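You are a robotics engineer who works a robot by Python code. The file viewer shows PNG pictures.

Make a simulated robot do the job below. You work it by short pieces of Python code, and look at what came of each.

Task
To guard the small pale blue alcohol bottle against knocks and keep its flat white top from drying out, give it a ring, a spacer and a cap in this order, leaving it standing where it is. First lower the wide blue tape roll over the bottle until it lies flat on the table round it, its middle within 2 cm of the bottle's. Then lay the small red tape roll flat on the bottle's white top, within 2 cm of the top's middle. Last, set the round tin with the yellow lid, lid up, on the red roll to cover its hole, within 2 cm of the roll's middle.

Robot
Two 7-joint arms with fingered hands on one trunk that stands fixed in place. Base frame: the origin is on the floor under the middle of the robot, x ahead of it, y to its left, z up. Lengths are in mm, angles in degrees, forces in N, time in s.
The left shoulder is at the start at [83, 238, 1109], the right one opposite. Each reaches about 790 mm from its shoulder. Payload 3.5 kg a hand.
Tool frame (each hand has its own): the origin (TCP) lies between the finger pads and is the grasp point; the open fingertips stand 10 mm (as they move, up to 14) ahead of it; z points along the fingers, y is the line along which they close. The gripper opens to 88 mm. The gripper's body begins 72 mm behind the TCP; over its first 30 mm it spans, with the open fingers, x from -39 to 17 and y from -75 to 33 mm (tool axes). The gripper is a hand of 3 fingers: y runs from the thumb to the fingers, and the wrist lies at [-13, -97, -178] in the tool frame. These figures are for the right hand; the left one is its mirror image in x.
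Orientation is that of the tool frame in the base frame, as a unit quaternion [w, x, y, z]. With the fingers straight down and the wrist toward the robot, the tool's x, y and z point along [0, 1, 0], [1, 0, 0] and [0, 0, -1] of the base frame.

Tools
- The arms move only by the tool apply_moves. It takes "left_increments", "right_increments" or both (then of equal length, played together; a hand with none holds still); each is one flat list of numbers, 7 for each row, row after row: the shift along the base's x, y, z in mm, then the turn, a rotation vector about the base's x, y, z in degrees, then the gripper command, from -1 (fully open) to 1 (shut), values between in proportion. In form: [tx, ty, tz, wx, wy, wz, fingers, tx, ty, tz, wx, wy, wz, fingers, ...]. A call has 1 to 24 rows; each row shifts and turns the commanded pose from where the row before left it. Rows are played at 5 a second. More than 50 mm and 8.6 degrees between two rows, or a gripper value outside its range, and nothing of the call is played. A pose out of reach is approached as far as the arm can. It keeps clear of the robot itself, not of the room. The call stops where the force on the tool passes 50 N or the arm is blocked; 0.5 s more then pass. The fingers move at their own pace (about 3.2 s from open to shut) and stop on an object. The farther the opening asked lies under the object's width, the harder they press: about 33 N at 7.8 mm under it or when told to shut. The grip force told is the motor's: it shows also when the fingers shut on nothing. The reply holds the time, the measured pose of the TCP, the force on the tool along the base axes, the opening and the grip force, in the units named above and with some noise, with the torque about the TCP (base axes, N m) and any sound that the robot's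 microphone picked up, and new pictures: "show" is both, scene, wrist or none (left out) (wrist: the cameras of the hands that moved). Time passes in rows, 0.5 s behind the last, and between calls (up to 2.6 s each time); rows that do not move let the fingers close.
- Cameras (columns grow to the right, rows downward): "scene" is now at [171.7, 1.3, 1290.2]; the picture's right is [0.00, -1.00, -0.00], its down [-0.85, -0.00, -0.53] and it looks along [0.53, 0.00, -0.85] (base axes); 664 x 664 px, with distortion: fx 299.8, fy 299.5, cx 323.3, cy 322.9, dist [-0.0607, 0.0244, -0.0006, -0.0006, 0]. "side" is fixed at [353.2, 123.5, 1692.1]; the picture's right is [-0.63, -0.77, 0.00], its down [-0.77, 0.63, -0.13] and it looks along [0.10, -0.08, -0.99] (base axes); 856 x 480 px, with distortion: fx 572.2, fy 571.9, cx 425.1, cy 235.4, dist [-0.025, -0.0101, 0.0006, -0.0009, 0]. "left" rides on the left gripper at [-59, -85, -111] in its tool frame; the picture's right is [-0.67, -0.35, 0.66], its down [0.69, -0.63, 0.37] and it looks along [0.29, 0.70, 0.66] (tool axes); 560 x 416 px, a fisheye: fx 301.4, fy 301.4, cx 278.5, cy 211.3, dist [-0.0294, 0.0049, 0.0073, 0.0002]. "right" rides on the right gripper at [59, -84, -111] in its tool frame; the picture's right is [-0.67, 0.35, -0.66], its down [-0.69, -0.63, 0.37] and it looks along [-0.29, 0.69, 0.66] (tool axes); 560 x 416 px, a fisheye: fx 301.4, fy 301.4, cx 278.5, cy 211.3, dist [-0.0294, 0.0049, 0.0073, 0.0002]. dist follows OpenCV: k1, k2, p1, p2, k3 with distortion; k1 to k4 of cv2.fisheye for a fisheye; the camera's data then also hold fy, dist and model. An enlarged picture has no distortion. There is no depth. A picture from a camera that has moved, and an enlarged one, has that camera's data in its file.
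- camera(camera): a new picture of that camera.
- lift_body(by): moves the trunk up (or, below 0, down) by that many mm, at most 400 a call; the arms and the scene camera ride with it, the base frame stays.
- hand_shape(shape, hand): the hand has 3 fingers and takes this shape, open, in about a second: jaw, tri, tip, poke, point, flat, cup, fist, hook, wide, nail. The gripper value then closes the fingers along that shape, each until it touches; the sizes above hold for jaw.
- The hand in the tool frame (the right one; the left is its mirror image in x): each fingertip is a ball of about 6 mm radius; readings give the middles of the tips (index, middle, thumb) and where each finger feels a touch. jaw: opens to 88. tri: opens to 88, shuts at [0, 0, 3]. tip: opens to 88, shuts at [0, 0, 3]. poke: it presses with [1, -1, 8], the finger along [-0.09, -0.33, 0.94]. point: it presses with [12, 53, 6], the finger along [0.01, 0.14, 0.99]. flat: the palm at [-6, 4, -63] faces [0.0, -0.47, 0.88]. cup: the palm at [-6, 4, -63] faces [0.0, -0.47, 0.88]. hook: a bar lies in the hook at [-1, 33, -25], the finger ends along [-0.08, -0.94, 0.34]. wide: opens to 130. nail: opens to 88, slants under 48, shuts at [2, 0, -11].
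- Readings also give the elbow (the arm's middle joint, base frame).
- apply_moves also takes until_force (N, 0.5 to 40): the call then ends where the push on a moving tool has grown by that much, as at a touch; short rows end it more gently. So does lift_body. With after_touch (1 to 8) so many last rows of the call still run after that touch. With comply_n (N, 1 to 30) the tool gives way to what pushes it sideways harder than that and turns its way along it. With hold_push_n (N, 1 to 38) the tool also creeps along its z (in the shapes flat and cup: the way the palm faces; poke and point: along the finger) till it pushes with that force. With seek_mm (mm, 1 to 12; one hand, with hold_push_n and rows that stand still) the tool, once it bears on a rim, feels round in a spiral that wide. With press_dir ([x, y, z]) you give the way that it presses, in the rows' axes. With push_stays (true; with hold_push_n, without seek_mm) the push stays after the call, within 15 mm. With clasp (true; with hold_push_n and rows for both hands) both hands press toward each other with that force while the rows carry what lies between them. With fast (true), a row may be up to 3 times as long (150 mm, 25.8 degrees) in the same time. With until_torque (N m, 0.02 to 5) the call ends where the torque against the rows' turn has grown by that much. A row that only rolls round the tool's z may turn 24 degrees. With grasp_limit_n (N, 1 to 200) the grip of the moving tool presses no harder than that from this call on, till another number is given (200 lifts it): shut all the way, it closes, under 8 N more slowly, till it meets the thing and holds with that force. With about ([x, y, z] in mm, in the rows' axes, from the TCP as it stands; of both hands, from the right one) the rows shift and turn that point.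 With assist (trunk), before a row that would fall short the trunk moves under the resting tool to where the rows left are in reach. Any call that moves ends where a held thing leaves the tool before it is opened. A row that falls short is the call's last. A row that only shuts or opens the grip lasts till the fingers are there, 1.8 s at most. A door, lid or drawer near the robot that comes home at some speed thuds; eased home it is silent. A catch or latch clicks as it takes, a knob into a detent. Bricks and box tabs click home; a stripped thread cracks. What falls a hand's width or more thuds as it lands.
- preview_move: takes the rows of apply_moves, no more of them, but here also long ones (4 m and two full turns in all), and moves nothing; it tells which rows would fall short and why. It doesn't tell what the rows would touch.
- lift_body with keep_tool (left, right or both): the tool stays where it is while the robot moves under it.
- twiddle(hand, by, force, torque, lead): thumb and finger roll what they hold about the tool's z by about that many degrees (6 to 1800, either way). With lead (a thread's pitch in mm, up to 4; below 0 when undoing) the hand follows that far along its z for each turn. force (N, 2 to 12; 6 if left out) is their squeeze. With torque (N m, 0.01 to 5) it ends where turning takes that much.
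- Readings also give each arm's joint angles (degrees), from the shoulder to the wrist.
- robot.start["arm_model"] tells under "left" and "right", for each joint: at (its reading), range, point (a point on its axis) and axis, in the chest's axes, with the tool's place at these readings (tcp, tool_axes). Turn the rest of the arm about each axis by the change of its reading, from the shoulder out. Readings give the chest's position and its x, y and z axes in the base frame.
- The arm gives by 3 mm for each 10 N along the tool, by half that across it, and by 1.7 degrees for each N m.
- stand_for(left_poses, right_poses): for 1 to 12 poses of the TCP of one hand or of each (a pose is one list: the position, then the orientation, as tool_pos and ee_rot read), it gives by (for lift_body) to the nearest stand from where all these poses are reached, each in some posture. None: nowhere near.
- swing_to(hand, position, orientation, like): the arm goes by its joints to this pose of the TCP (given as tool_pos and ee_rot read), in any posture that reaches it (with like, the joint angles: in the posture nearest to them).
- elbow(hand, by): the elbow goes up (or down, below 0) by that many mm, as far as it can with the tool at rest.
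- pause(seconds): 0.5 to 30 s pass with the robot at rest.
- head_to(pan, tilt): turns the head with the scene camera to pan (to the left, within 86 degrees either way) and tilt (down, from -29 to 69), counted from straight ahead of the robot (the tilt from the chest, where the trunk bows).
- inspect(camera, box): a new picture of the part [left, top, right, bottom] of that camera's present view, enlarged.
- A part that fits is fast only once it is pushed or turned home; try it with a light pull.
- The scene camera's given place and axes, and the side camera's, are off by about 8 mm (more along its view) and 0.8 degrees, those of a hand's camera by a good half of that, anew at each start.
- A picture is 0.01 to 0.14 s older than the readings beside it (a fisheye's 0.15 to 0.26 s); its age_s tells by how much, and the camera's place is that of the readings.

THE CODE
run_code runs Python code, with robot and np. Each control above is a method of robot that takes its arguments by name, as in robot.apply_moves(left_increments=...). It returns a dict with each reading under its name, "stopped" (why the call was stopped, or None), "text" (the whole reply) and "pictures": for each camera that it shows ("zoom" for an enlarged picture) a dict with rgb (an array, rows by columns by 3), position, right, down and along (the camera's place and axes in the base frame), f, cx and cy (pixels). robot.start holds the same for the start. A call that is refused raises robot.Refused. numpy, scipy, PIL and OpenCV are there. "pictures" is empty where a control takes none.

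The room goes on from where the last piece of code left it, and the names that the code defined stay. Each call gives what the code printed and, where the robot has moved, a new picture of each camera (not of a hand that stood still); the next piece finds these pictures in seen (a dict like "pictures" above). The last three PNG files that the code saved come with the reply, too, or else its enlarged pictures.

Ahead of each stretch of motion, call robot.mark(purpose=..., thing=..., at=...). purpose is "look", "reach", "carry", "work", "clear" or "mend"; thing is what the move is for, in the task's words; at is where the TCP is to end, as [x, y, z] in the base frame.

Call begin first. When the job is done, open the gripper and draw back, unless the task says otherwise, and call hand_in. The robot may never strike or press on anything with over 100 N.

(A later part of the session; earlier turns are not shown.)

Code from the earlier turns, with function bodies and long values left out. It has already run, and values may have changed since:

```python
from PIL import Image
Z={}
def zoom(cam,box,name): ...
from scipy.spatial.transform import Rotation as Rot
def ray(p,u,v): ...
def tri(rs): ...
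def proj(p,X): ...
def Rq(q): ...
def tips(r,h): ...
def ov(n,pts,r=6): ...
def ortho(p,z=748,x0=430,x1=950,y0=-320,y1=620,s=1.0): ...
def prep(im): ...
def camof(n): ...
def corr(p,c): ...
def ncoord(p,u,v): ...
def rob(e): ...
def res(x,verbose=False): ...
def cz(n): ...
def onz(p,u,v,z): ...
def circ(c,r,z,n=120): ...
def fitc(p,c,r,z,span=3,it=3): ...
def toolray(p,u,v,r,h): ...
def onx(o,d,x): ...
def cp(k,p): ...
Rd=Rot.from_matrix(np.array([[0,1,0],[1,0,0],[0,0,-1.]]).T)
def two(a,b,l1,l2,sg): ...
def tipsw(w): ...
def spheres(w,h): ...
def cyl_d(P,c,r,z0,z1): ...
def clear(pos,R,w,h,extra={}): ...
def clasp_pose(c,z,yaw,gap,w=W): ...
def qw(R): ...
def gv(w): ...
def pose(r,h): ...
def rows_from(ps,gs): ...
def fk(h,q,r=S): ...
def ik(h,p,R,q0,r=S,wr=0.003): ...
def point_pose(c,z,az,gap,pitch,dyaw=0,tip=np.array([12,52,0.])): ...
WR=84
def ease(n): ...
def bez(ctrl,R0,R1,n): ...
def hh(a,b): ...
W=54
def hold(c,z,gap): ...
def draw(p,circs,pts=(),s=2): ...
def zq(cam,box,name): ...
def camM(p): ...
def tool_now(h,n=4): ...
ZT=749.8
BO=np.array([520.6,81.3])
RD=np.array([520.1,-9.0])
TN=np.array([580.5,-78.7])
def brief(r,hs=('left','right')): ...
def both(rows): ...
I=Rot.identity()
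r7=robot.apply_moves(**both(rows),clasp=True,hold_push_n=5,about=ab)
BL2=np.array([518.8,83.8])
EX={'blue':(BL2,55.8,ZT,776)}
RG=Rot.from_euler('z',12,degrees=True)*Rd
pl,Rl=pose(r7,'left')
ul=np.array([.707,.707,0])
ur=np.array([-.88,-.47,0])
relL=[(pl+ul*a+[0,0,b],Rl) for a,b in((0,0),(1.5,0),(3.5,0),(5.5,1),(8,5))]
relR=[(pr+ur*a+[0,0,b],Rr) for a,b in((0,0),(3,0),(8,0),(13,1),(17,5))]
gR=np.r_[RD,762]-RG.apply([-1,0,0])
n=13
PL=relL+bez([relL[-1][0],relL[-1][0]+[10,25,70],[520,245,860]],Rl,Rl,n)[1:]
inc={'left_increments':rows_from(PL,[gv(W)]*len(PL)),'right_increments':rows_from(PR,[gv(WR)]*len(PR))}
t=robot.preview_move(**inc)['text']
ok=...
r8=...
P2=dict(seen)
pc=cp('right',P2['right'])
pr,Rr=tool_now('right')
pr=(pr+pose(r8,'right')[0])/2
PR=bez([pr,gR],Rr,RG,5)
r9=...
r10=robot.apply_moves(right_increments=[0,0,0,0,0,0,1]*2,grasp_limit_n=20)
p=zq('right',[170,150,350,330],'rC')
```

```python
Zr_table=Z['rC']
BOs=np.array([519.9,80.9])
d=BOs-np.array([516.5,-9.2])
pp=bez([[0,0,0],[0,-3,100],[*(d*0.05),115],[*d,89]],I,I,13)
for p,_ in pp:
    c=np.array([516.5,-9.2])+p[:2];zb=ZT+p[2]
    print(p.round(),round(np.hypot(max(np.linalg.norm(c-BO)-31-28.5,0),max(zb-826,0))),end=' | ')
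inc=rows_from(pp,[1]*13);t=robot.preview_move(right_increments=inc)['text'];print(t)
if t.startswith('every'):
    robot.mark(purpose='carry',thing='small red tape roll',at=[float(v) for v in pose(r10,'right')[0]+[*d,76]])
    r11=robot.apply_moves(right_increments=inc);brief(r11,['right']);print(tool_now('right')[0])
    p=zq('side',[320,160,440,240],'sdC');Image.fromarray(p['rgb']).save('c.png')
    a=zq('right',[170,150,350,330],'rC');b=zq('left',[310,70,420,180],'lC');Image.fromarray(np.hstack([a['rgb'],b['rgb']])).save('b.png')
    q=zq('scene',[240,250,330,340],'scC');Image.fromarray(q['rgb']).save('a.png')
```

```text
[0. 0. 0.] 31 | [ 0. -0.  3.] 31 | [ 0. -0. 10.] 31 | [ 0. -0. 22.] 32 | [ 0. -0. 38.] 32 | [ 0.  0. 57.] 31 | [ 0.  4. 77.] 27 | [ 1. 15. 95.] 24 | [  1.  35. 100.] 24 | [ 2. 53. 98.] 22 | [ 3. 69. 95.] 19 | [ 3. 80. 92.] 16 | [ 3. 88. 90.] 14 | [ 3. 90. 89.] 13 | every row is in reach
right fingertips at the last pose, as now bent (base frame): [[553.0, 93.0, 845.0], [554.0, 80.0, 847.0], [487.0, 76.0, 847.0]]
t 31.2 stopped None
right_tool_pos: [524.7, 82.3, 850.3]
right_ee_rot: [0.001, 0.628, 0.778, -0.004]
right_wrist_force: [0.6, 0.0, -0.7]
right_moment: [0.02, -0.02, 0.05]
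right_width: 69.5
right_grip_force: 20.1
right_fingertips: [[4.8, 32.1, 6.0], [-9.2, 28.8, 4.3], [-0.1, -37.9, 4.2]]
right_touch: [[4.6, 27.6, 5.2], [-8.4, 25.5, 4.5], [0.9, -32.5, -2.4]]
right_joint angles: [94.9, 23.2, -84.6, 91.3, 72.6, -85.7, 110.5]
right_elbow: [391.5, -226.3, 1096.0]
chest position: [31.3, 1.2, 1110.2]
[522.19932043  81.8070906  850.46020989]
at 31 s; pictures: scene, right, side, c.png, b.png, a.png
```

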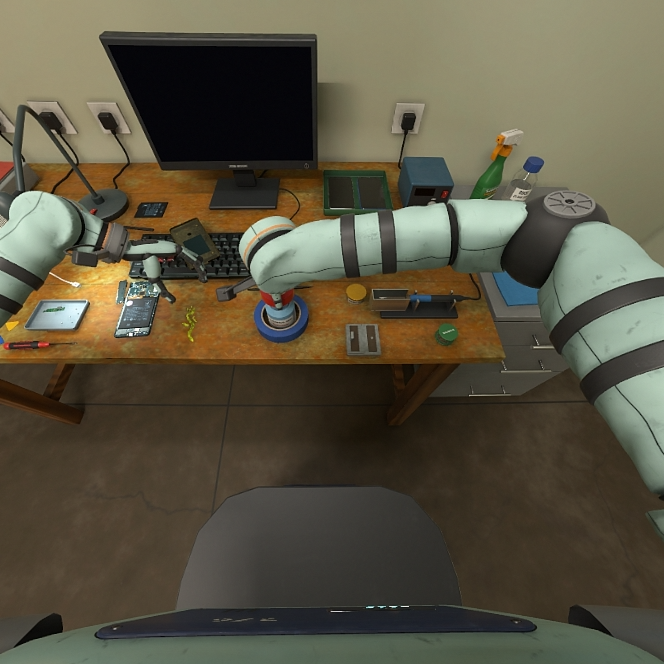

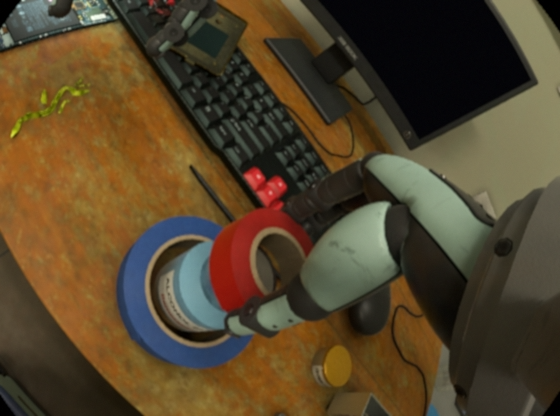

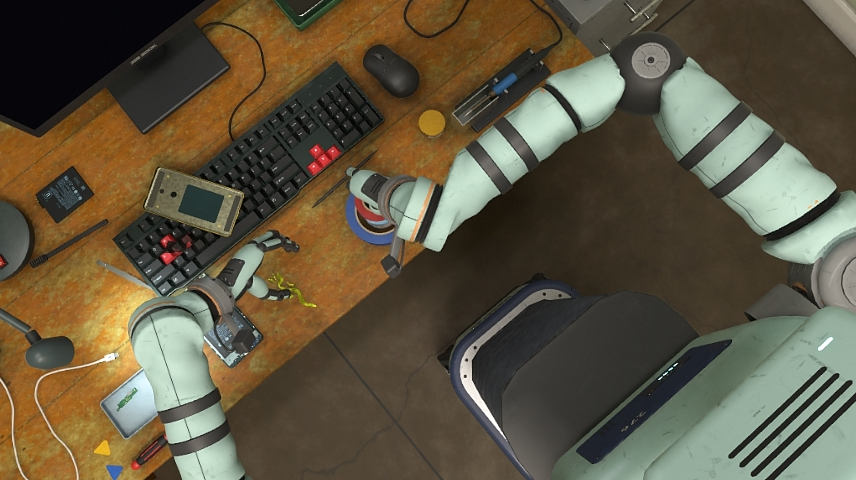

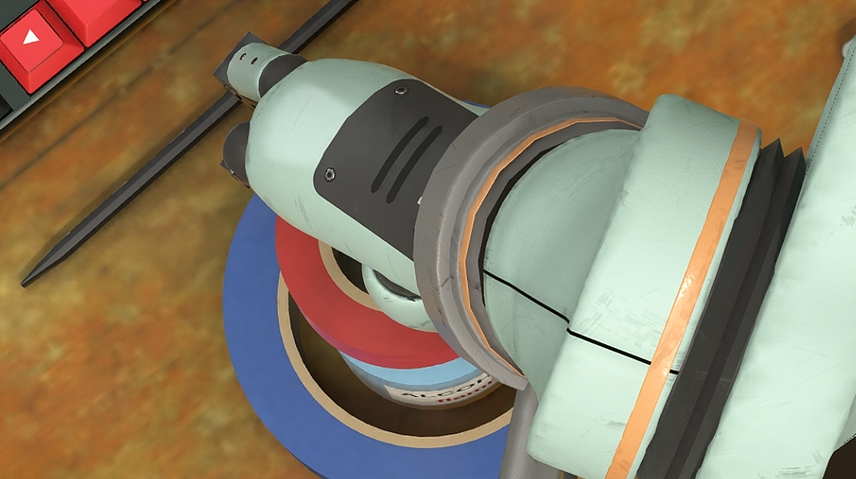

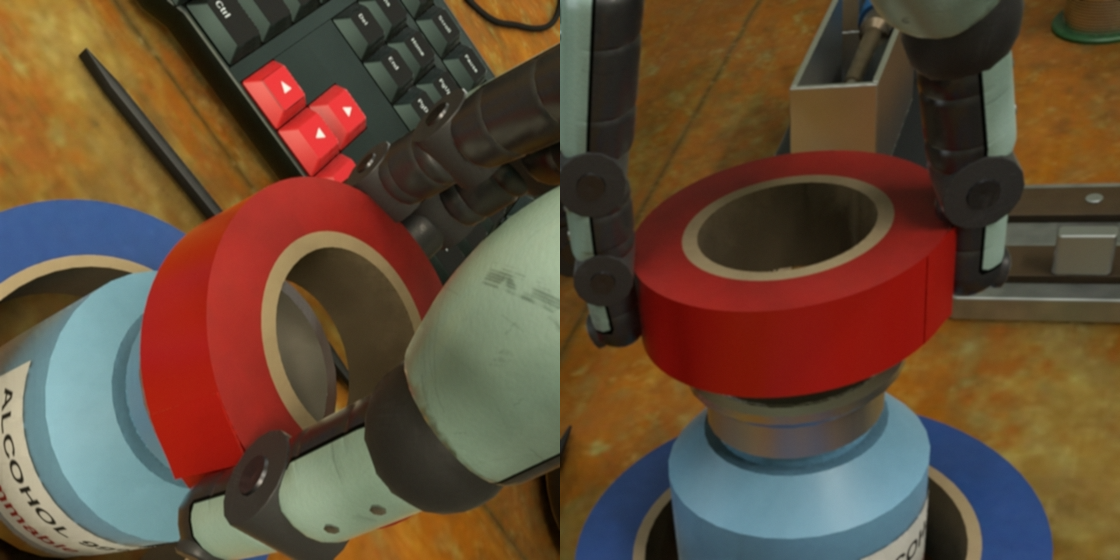

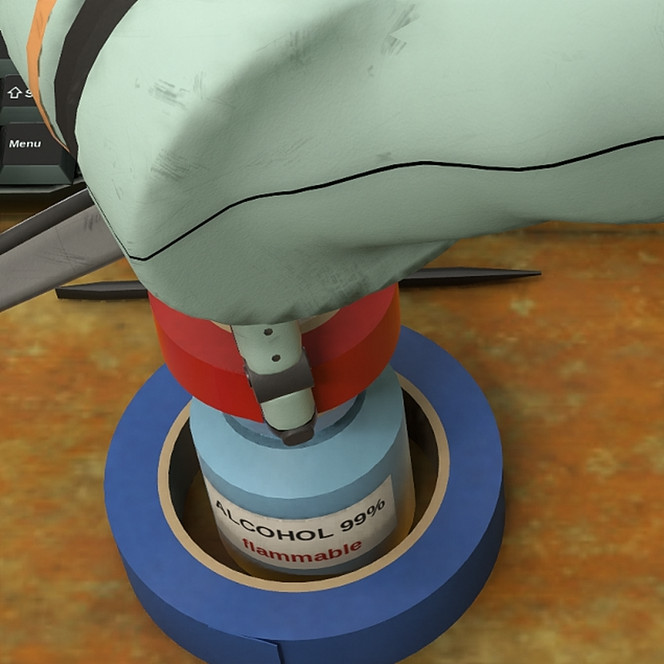

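```python
cs=[(BOs,31,857),(BOs,20.3,857),(BOs,31,838.3)]
Image.fromarray(draw(p,cs,[],1)).save('c.png')
cl=np.array(fitc(cp('left',P2['left']),BO,22,826,3)[0]);print('bottle by left',cl,fitc(cp('left',P2['left']),BL2,55.8,776,3))
Image.fromarray(np.hstack([draw(a,cs+[(BOs,23,826)],[],1),draw(b,cs+[(BOs,23,826)],[],1)])).save('b.png')
Image.fromarray(draw(q,cs+[(np.array([517.8,82.1]),55.8,776)],[],1)).save('a.png')
```

```text
bottle by left [522.3  76.1] (array([520.2,  83.6]), np.float64(111.0), 0.31)
at 31 s; pictures: c.png, b.png, a.png
```

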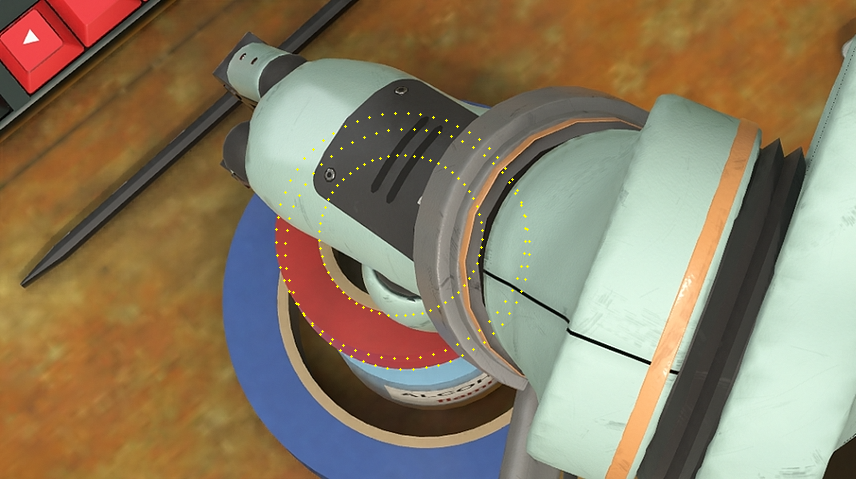

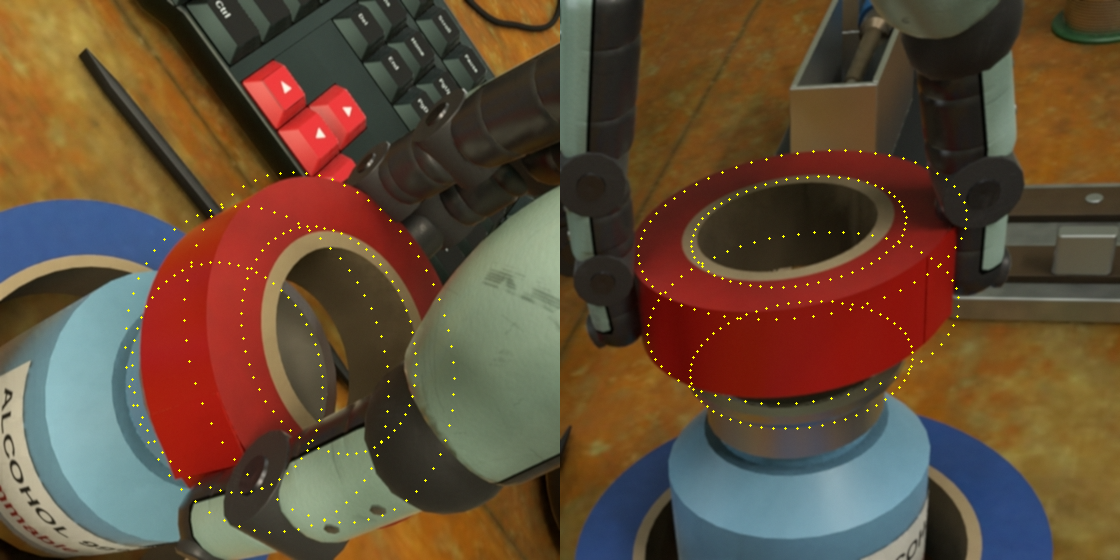

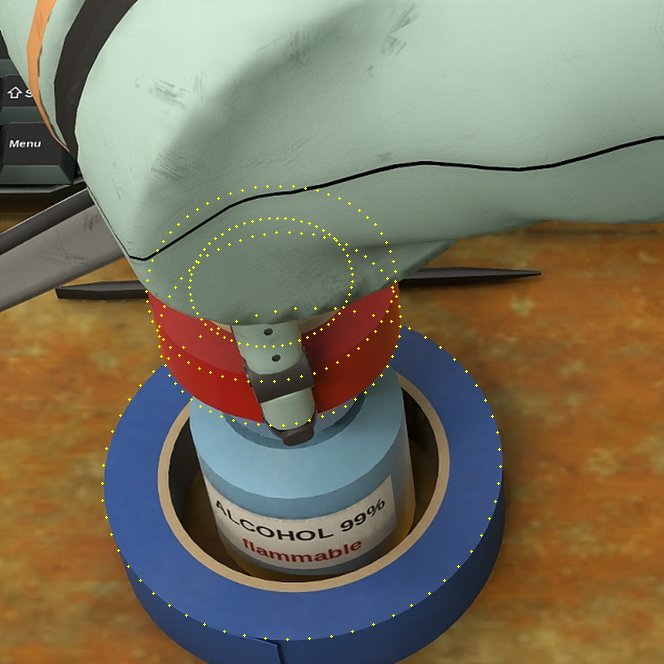

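```python
inc=[float(v) for z in (3,3,2.5,1.5,1,1,1,0.7,0.7) for v in (0,0.05,-z,0,0,0,1)]
r12=robot.apply_moves(right_increments=inc,until_force=2);brief(r12,['right']);print(tool_now('right')[0])
cs=[(BOs,31,845),(BOs,20.3,845),(BOs,31,826.3)]
p=zq('side',[320,160,440,240],'sdC');Image.fromarray(draw(p,cs,[],1)).save('c.png')
a=zq('right',[170,150,350,330],'rC');b=zq('left',[310,70,420,180],'lC');Image.fromarray(np.hstack([a['rgb'],b['rgb']])).save('b.png')
```

```text
t 32.8 stopped stopped in row 6 (right hand): the force on the tool changed by as much as was asked; the commanded pose now lies on the row's line, as far along as the tool got
right_tool_pos: [522.6, 83.6, 841.5]
right_ee_rot: [0.002, 0.628, 0.778, -0.003]
right_wrist_force: [-0.5, -1.4, -0.4]
right_moment: [-0.02, -0.03, 0.0]
right_width: 69.5
right_grip_force: 19.4
right_fingertips: [[4.8, 32.1, 6.0], [-9.2, 28.8, 4.3], [-1.0, -38.6, 3.3]]
right_touch: [[4.9, 26.9, 5.0], [-9.4, 26.3, 4.3], [0.2, -32.9, -2.2]]
right_joint angles: [94.0, 22.6, -85.0, 90.6, 71.3, -85.1, 110.6]
right_elbow: [386.2, -225.9, 1088.0]
chest position: [31.2, 1.2, 1110.2]
stopped in row 6 (right hand): the force on the tool changed by as much as was asked; the commanded pose now lies on the row's line, as far along as the tool got
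[523.07653407  84.23873127 840.71647357]
at 33 s; pictures: scene, right, side, c.png, b.png
```

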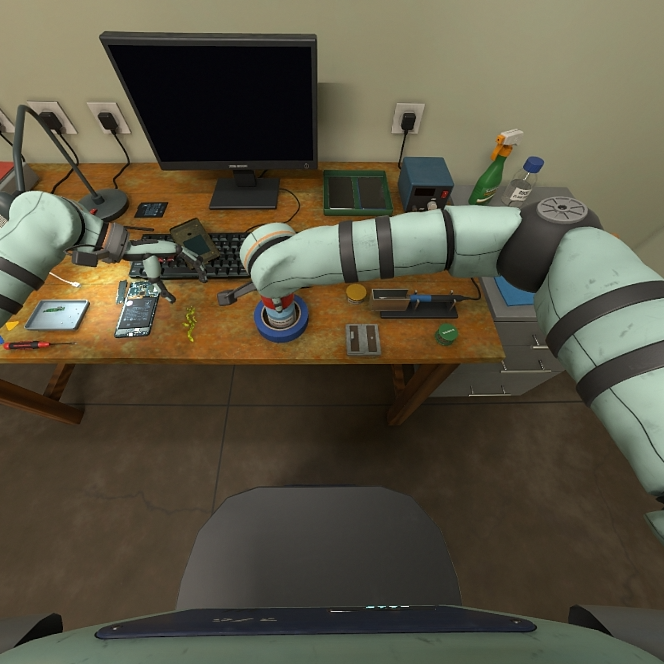

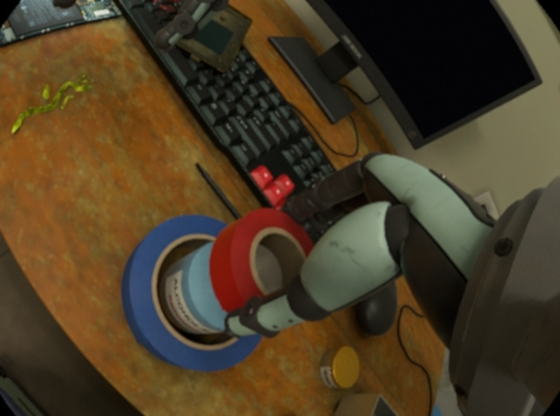

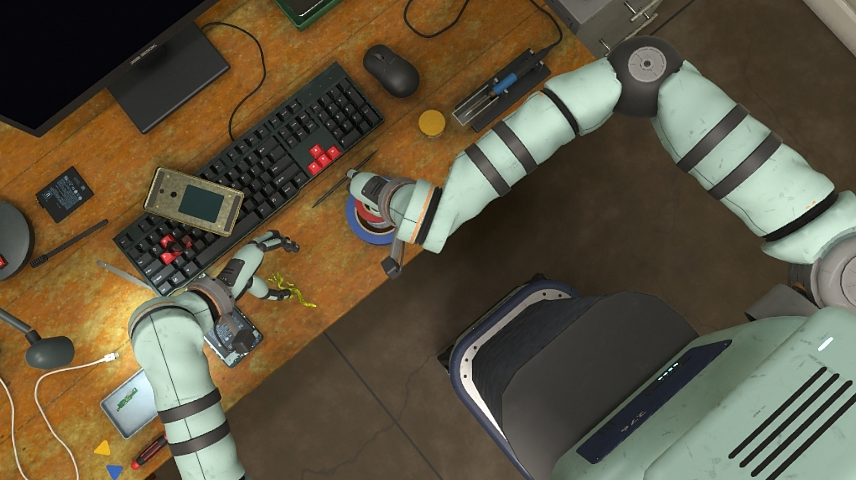

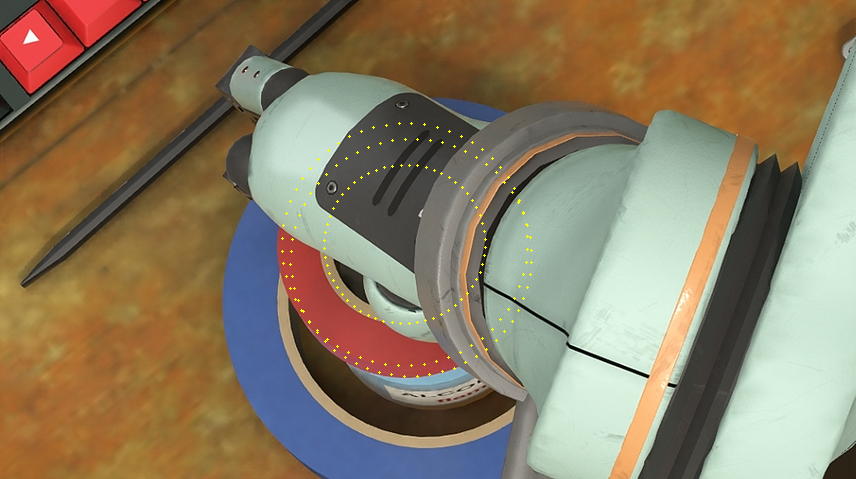

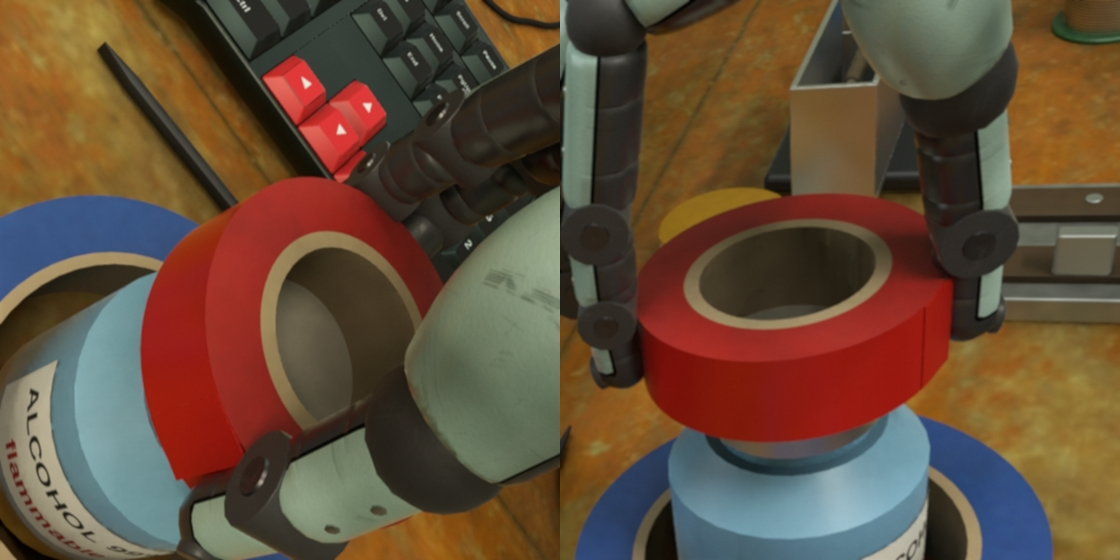

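```python
pr,Rr=tool_now('right')
RT=Rot.from_euler('z',6,degrees=True)*Rd
gT=np.r_[TN,762.3]-RT.apply([-1.3,-1,0])
up=[(pr+[0,0,z],Rr) for z in (0,2,7,16,28)]
PR=up+bez([up[-1][0],up[-1][0]+[0,0,35],gT+[0,0,150],gT+[0,0,28]],Rr,RT,12)[1:]
ws=[84]*4+[84,84,84,80,76,72,68,66,66,66,66,66]
EX={'stack':(BOs,31,828,847),'tin':(TN,22.4,ZT,767),'h1':(np.array([550,-122]),16,ZT,800),'h2':(np.array([538,-110]),4,ZT,800),'h3':(np.array([563,-110]),4,ZT,800)}
RDs=RD;RD=np.array([0,0.])
for (b,B),w in zip(PR[1:]+[(gT,RT)],ws+[66]): print(b.round(),min(clear(b,B,w,'right',EX).items(),key=lambda a:a[1]),end='|')
print(clear(gT,RT,66,'right',EX))
inc=rows_from(PR,[gv(w) for w in ws]);t=robot.preview_move(right_increments=inc)['text'];print(t)
if t.startswith('every'):
    robot.mark(purpose='clear',thing='small red tape roll',at=[float(v) for v in up[-1][0]])
    r13=robot.apply_moves(right_increments=[0,0,0,0,0,0,gv(84)]);brief(r13,['right'])
    if 'right_touch' not in r13 and r13['right_width']>76:
        r13=robot.apply_moves(right_increments=inc[:28])
        robot.mark(purpose='reach',thing='round tin with the yellow lid',at=[float(v) for v in gT])
        r13=robot.apply_moves(right_increments=inc[28:]);brief(r13,['right']);print(gT,tool_now('right')[0])
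    p=zq('side',[320,160,440,240],'sdC');Image.fromarray(p['rgb']).save('c.png')
    q=zq('scene',[240,250,330,350],'scC');Image.fromarray(q['rgb']).save('a.png')
    for z in(844,846,848):print(z,fitc(p,BOs,20.3,z,2),fitc(q,BOs,20.3,z,2),fitc(p,BOs,31,z,3),fitc(q,BOs,31,z,3))
```

```text
[523.  84. 843.] ('stack', 5.2)|[523.  84. 848.] ('stack', 6.3)|[523.  84. 857.] ('stack', 9.3)|[523.  84. 869.] ('stack', 17.6)|[523.  84. 873.] ('stack', 20.9)|[526.  76. 881.] ('stack', 28.3)|[532.  60. 888.] ('stack', 35.9)|[540.  37. 891.] ('stack', 44.0)|[550.  10. 890.] ('stack', 57.0)|[560. -18. 882.] ('stack', 75.0)|[569. -43. 867.] ('h2', 80.3)|[576. -62. 846.] ('h2', 52.6)|[580. -72. 825.] ('h2', 30.2)|[581. -76. 806.] ('h2', 19.3)|[581. -77. 794.] ('h2', 18.3)|[581. -77. 790.] ('h2', 18.4)|[581. -77. 762.] ('table', 3.5)|{'bottle': 83.1, 'red': 438.8, 'table': 3.5, 'stack': 66.2, 'tin': 8.3, 'h1': 18.8, 'h2': 18.4, 'h3': 23.0}
every row is in reach
right fingertips at the last pose, as now bent (base frame): [[612.0, -70.0, 786.0], [612.0, -84.0, 788.0], [544.0, -83.0, 788.0]]
t 34.4 stopped None
right_tool_pos: [522.7, 82.6, 841.5]
right_ee_rot: [0.002, 0.628, 0.778, -0.003]
right_wrist_force: [0.2, -0.3, -0.5]
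right_mean force: [0.18, 0.04, 0.28]
right_moment: [0.01, 0.04, 0.01]
right_width: 81.0
right_grip_force: 0.1
right_fingertips: [[4.3, 42.9, 4.5], [-9.9, 47.5, 2.7], [0.6, -49.0, 1.7]]
right_joint angles: [93.9, 22.7, -85.0, 90.8, 71.1, -85.0, 110.6]
right_elbow: [389.1, -226.4, 1086.4]
chest position: [31.3, 1.2, 1110.2]
t 38.6 stopped None
right_tool_pos: [581.4, -79.1, 791.8]
right_ee_rot: [-0.001, 0.668, 0.744, -0.003]
right_wrist_force: [-0.6, 0.2, 0.6]
right_moment: [0.03, -0.03, 0.02]
right_width: 53.4
right_grip_force: 0.1
right_fingertips: [[4.6, 35.1, 6.3], [-9.2, 32.1, 3.1], [0.9, -22.7, 3.5]]
right_joint angles: [81.6, 42.9, -83.7, 93.8, 60.9, -71.6, 98.4]
right_elbow: [361.8, -348.0, 1060.5]
chest position: [31.0, 0.5, 1110.9]
[581.35863489 -77.30259307 762.3       ] [581.87257646 -77.50098419 791.11580219]
844 (array([520.8,  80.6]), np.float64(40.9), 0.01) (array([522.2,  81.2]), np.float64(38.0), 0.32) (array([519.3,  81. ]), np.float64(64.7), 0.33) (array([523.9,  81.3]), np.float64(62.6), 0.05)
846 (array([520.4,  80.7]), np.float64(40.8), 0.01) (array([520.6,  80.8]), np.float64(37.9), 0.33) (array([518.9,  81.1]), np.float64(64.5), 0.35) (array([522.4,  81. ]), np.float64(62.4), 0.06)
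848 (array([520. ,  80.8]), np.float64(40.7), 0.01) (array([520.8,  80.6]), np.float64(40.8), 0.0) (array([518.5,  81.2]), np.float64(64.4), 0.34) (array([520.9,  80.6]), np.float64(62.1), 0.06)
at 39 s; pictures: scene, right, side, c.png, a.png
```

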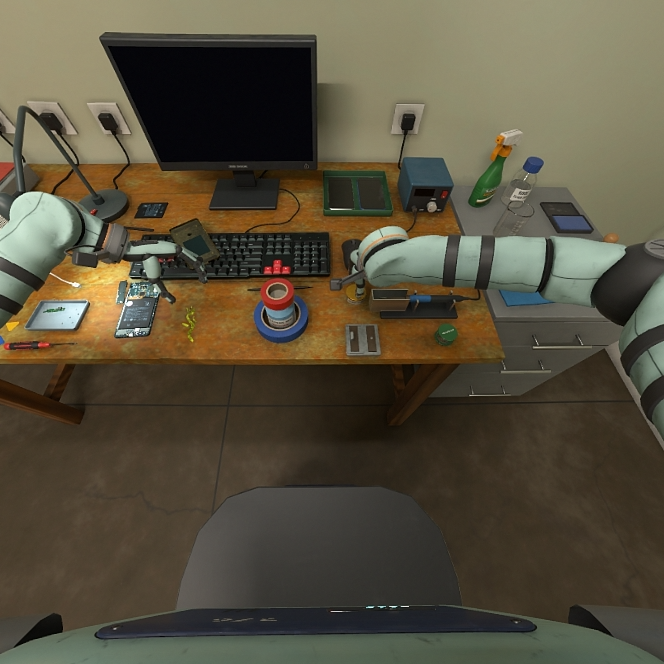

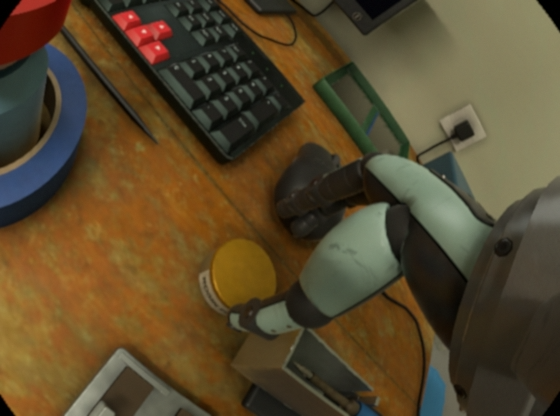

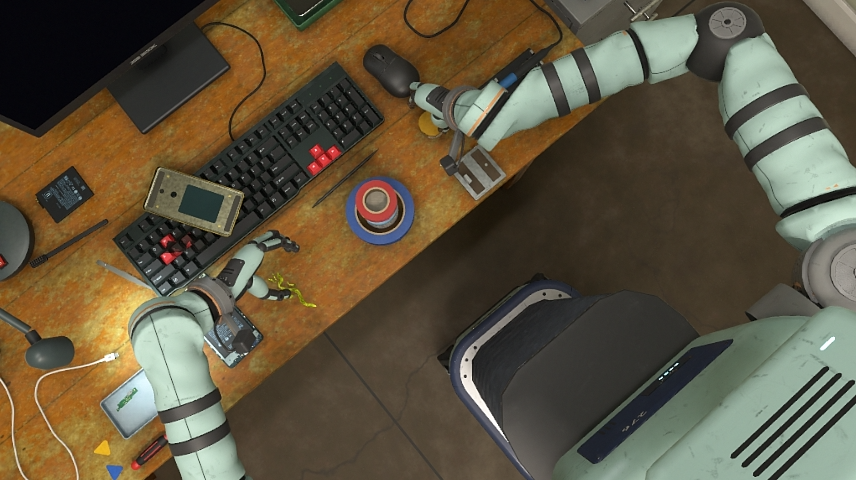

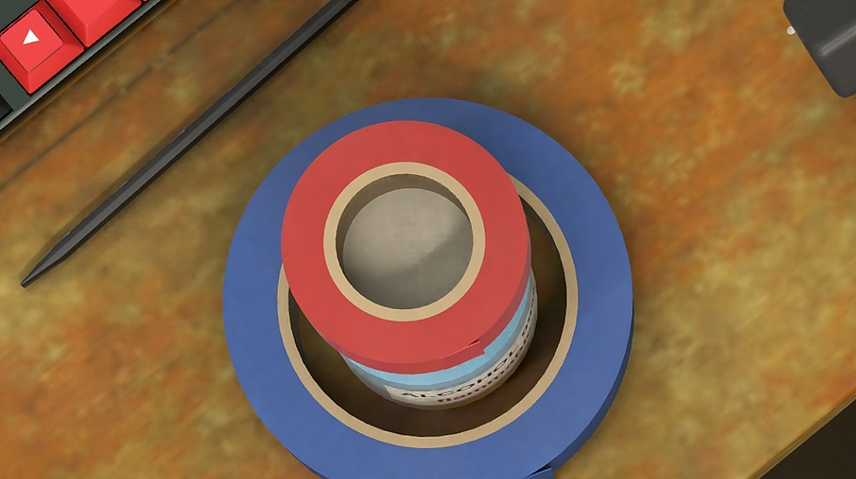

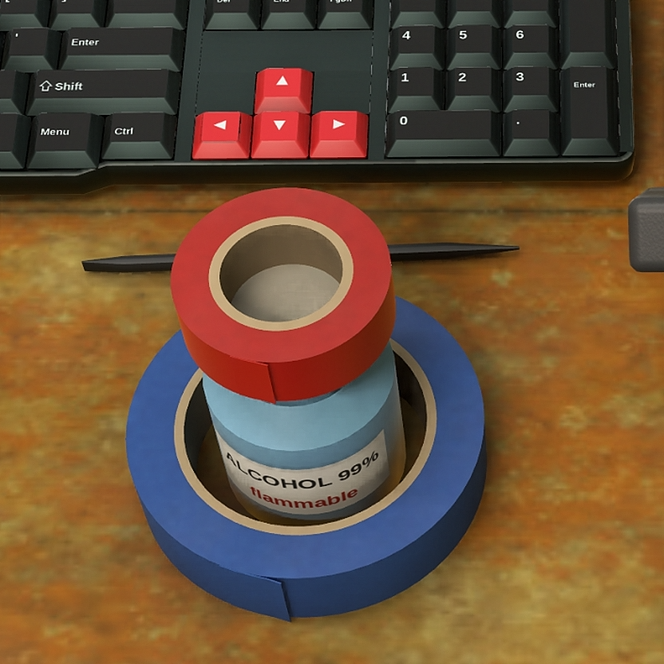

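```python
a=zq('right',[170,170,350,350],'rC');pr,Rr=tool_now('right')
cand=[pr+Rr.apply(t) for t in([0.5,-22.7,3.5],[0.5,-38,3.5],[4.6,38,4],[-9.2,38,3])]
Image.fromarray(draw(a,[(TN,22.3,768)],cand,1)).save('a.png')
for z in(766,768,770):print(z,fitc(a,TN,22.3,z,3))
print(robot.preview_move(right_increments=[0,0,-29,0,0,0,gv(66)])['text'],pr)
```

```text
766 (array([582.7, -80.8]), np.float64(46.0), 0.08)
768 (array([581.3, -80. ]), np.float64(45.3), 0.08)
770 (array([580. , -79.3]), np.float64(44.7), 0.08)
every row is in reach
right fingertips at the last pose, as now bent (base frame): [[620.0, -69.0, 757.0], [618.0, -84.0, 760.0], [553.0, -81.0, 760.0]] [581.87257646 -77.50098419 791.11580219]
at 39 s; pictures: scene, side, a.png
```

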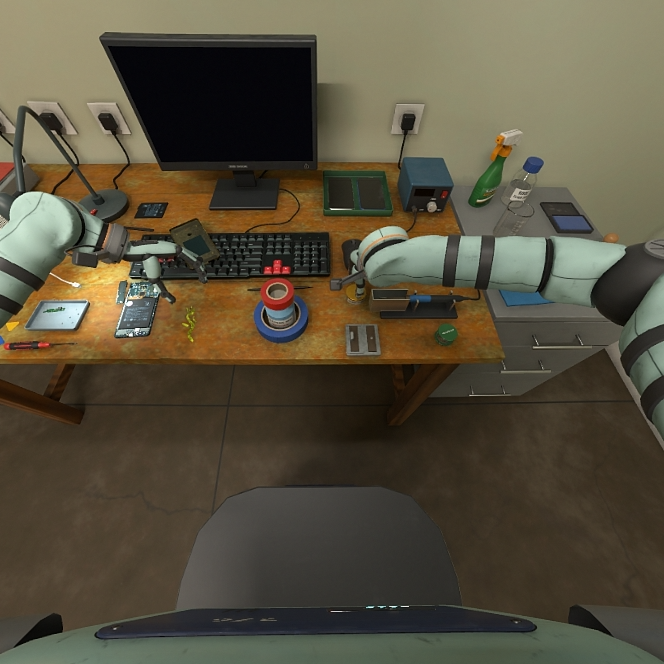

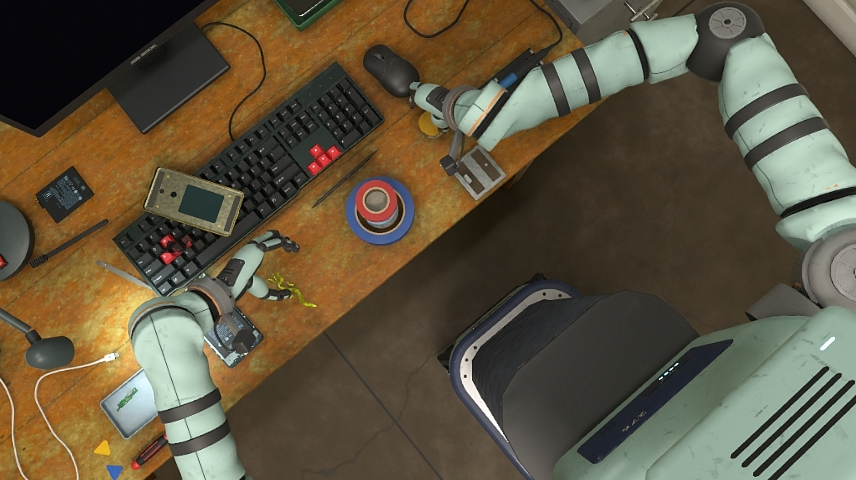

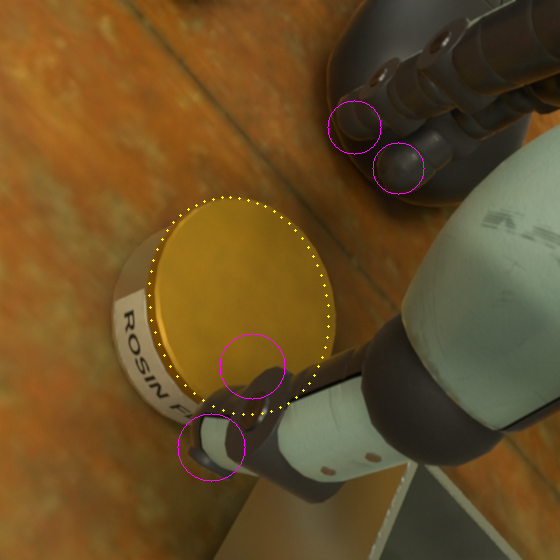

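```python
gT=np.array([579.8,-77.6,762.3])
PR=bez([pr,gT+[0,0,15],gT],Rr,RT,7)
r14=robot.apply_moves(right_increments=rows_from(PR,[gv(74)]*7),until_force=4);brief(r14,['right']);print(tips(r14,'right'))
if r14['stopped'] is None and np.linalg.norm(r14['right_wrist_force'])<3:
    r14=robot.apply_moves(right_increments=[0,0,0,0,0,0,1]*2,grasp_limit_n=20);brief(r14,['right'])
print(tips(r14,'right'),tool_now('right')[0])
p=zq('side',[380,85,500,165],'sdC');Image.fromarray(draw(p,[(TN,22.3,768)],[],1)).save('c.png')
a=zq('right',[170,150,350,330],'rC');Image.fromarray(a['rgb']).save('b.png')
for z in(768,770):print(z,fitc(a,TN,22.3,z,4))
```

```text
t 40.6 stopped None
right_tool_pos: [579.3, -78.5, 764.0]
right_ee_rot: [-0.001, 0.668, 0.744, -0.003]
right_wrist_force: [-0.4, 0.0, 0.3]
right_moment: [0.02, 0.02, 0.02]
right_width: 72.3
right_grip_force: 0.1
right_fingertips: [[5.7, 42.2, 3.3], [-9.4, 43.3, 2.8], [-0.3, -44.2, 2.3]]
right_joint angles: [78.6, 41.1, -84.3, 91.6, 56.8, -69.6, 98.7]
right_elbow: [357.9, -342.2, 1040.8]
chest position: [31.0, 0.5, 1110.8]
[[620.62551567 -68.31400782 760.4408824 ]
 [623.34279644 -83.20708383 760.97255169]
 [535.37562499 -83.54938956 761.95722116]]
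t 42.8 stopped None
right_tool_pos: [579.4, -78.6, 764.1]
right_ee_rot: [-0.001, 0.668, 0.744, -0.003]
right_wrist_force: [1.2, 0.4, -0.4]
right_mean force: [-0.04, -0.05, -0.15]
right_moment: [0.0, 0.04, 0.01]
right_width: 34.4
right_grip_force: 19.4
right_fingertips: [[4.8, 25.1, 2.6], [-9.9, 24.4, 3.0], [0.0, -24.0, 1.8]]
right_touch: [[4.4, 21.8, 3.3], [-8.8, 20.7, 3.1], [0.4, -21.2, 2.2]]
right_joint angles: [78.6, 41.1, -84.2, 91.6, 56.8, -69.6, 98.7]
right_elbow: [357.9, -342.2, 1040.8]
chest position: [31.0, 0.5, 1110.8]
[[603.82503996 -71.14193505 761.34233974]
 [604.70486332 -85.83333107 760.9834612 ]
 [555.5291449  -81.18152015 762.43926803]] [578.13455402 -77.24961113 762.47554409]
768 (array([580.5, -79.3]), np.float64(45.7), 0.17)
770 (array([578.8, -78.3]), np.float64(44.9), 0.16)
at 43 s; pictures: scene, right, side, c.png, b.png
```

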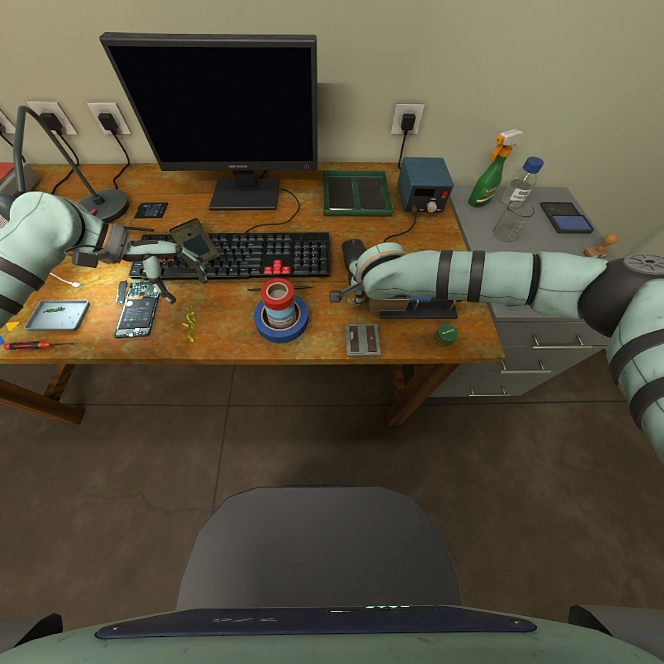

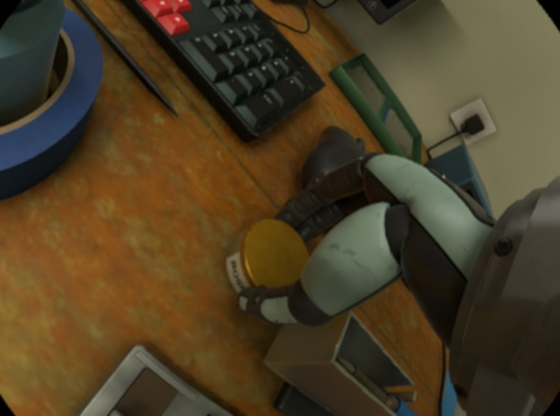

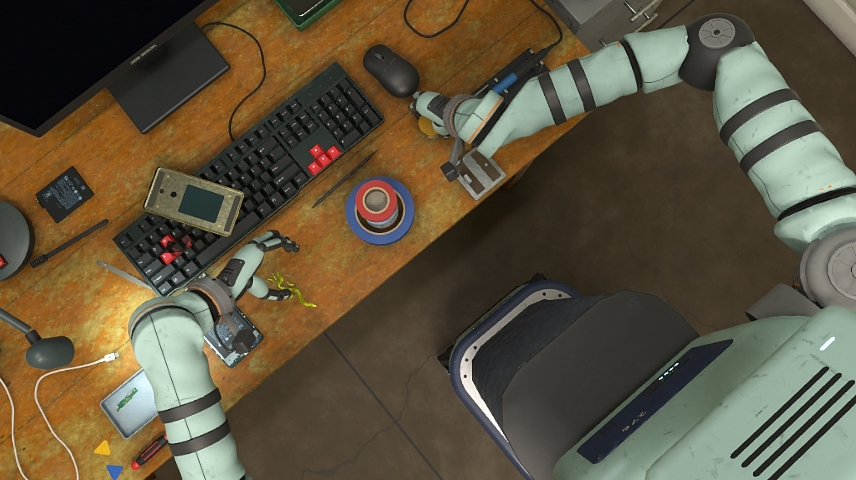

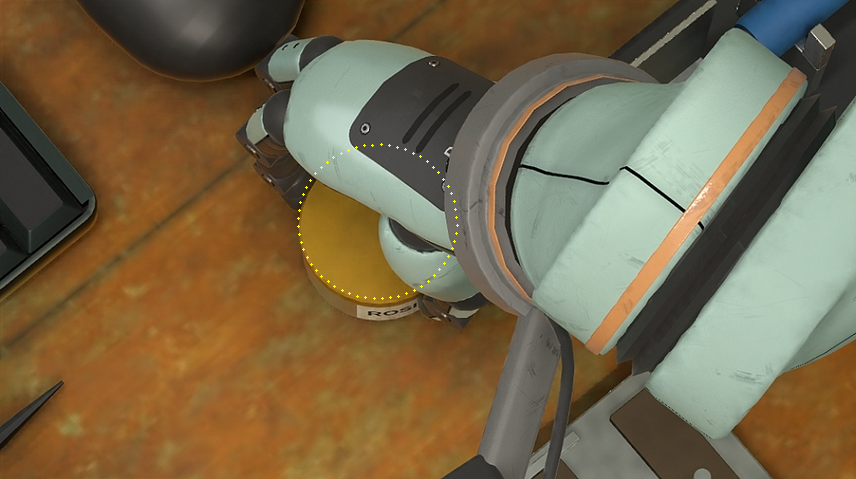

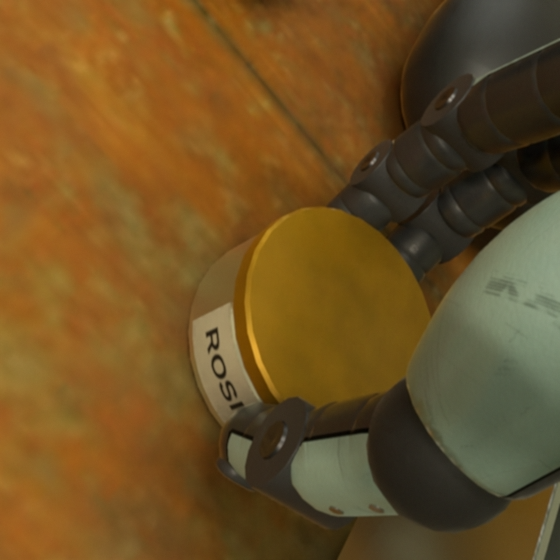

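```python
RC=np.array([520.1,80.8]);c0=np.array([579.6,-78.2]);d=RC-c0
pp=bez([[0,0,0],[0,0,115],[*(d*0.15),145],[*d,111]],I,I,15)
pr,Rr=tool_now('right');EX.pop('tin',None)
for p_,_ in pp:
    c=c0+p_[:2];zb=ZT+p_[2]
    print(p_.round(),round(np.hypot(max(np.linalg.norm(c-RC)-31-22.4,0),max(zb-848.5,0))),min(clear(pr+p_,Rr,38,'right',EX).items(),key=lambda a:a[1]),end=' | ')
inc=rows_from(pp,[1]*15);t=robot.preview_move(right_increments=inc)['text'];print(t)
if t.startswith('every'):
    robot.mark(purpose='carry',thing='round tin with the yellow lid',at=[float(v) for v in pr+[*d,98]])
    r15=robot.apply_moves(right_increments=inc);brief(r15,['right']);print(tool_now('right')[0])
    cs=[(RC,22.3,880),(RC,22,861.5)]
    p=zq('side',[320,160,440,240],'sdC');Image.fromarray(draw(p,cs,[],1)).save('c.png')
    a=zq('right',[170,150,350,330],'rC');b=zq('left',[310,50,420,160],'lC');Image.fromarray(np.hstack([a['rgb'],draw(b,cs+[(RC,31,848.5)],[],1)])).save('b.png')
    q=zq('scene',[240,250,330,340],'scC');Image.fromarray(draw(q,cs+[(RC,31,848.5)],[],1)).save('a.png')
```

```text
[0. 0. 0.] 116 ('table', 3.7) | [-0.  0.  3.] 116 ('table', 6.5) | [-0.  0. 11.] 116 ('table', 15.0) | [-0.  0. 25.] 116 ('h1', 20.1) | [-1.  2. 43.] 115 ('h1', 21.5) | [-2.  5. 65.] 111 ('h1', 33.6) | [-4. 12. 89.] 104 ('h1', 55.9) | [-10.  27. 110.] 88 ('h2', 82.0) | [-19.  50. 121.] 67 ('stack', 81.2) | [-28.  75. 124.] 44 ('stack', 60.0) | [-37.  99. 123.] 26 ('stack', 41.5) | [-45. 119. 120.] 21 ('stack', 28.9) | [-51. 136. 116.] 18 ('stack', 23.4) | [-56. 149. 114.] 15 ('stack', 20.1) | [-59. 156. 112.] 13 ('stack', 18.1) | [-60. 159. 111.] 12 ('stack', 17.5) | every row is in reach
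right fingertips at the last pose, as now bent (base frame): [[545.0, 88.0, 871.0], [545.0, 73.0, 871.0], [496.0, 78.0, 872.0]]
t 46.3 stopped None
right_tool_pos: [520.4, 81.5, 872.8]
right_ee_rot: [0.001, 0.668, 0.744, 0.002]
right_wrist_force: [-0.4, -0.1, 0.3]
right_moment: [0.0, -0.03, -0.03]
right_width: 34.5
right_grip_force: 20.3
right_fingertips: [[5.1, 24.3, 2.7], [-8.1, 24.3, 3.1], [0.0, -24.0, 1.8]]
right_touch: [[4.7, 22.0, 2.7], [-8.0, 21.5, 2.9], [0.9, -22.4, 1.8]]
right_joint angles: [96.8, 23.2, -82.8, 92.8, 77.0, -93.2, 118.8]
right_elbow: [389.8, -226.7, 1105.5]
chest position: [31.2, 1.2, 1110.6]
[519.88432865  81.44421766 871.54150797]
at 46 s; pictures: scene, right, side, c.png, b.png, a.png
```

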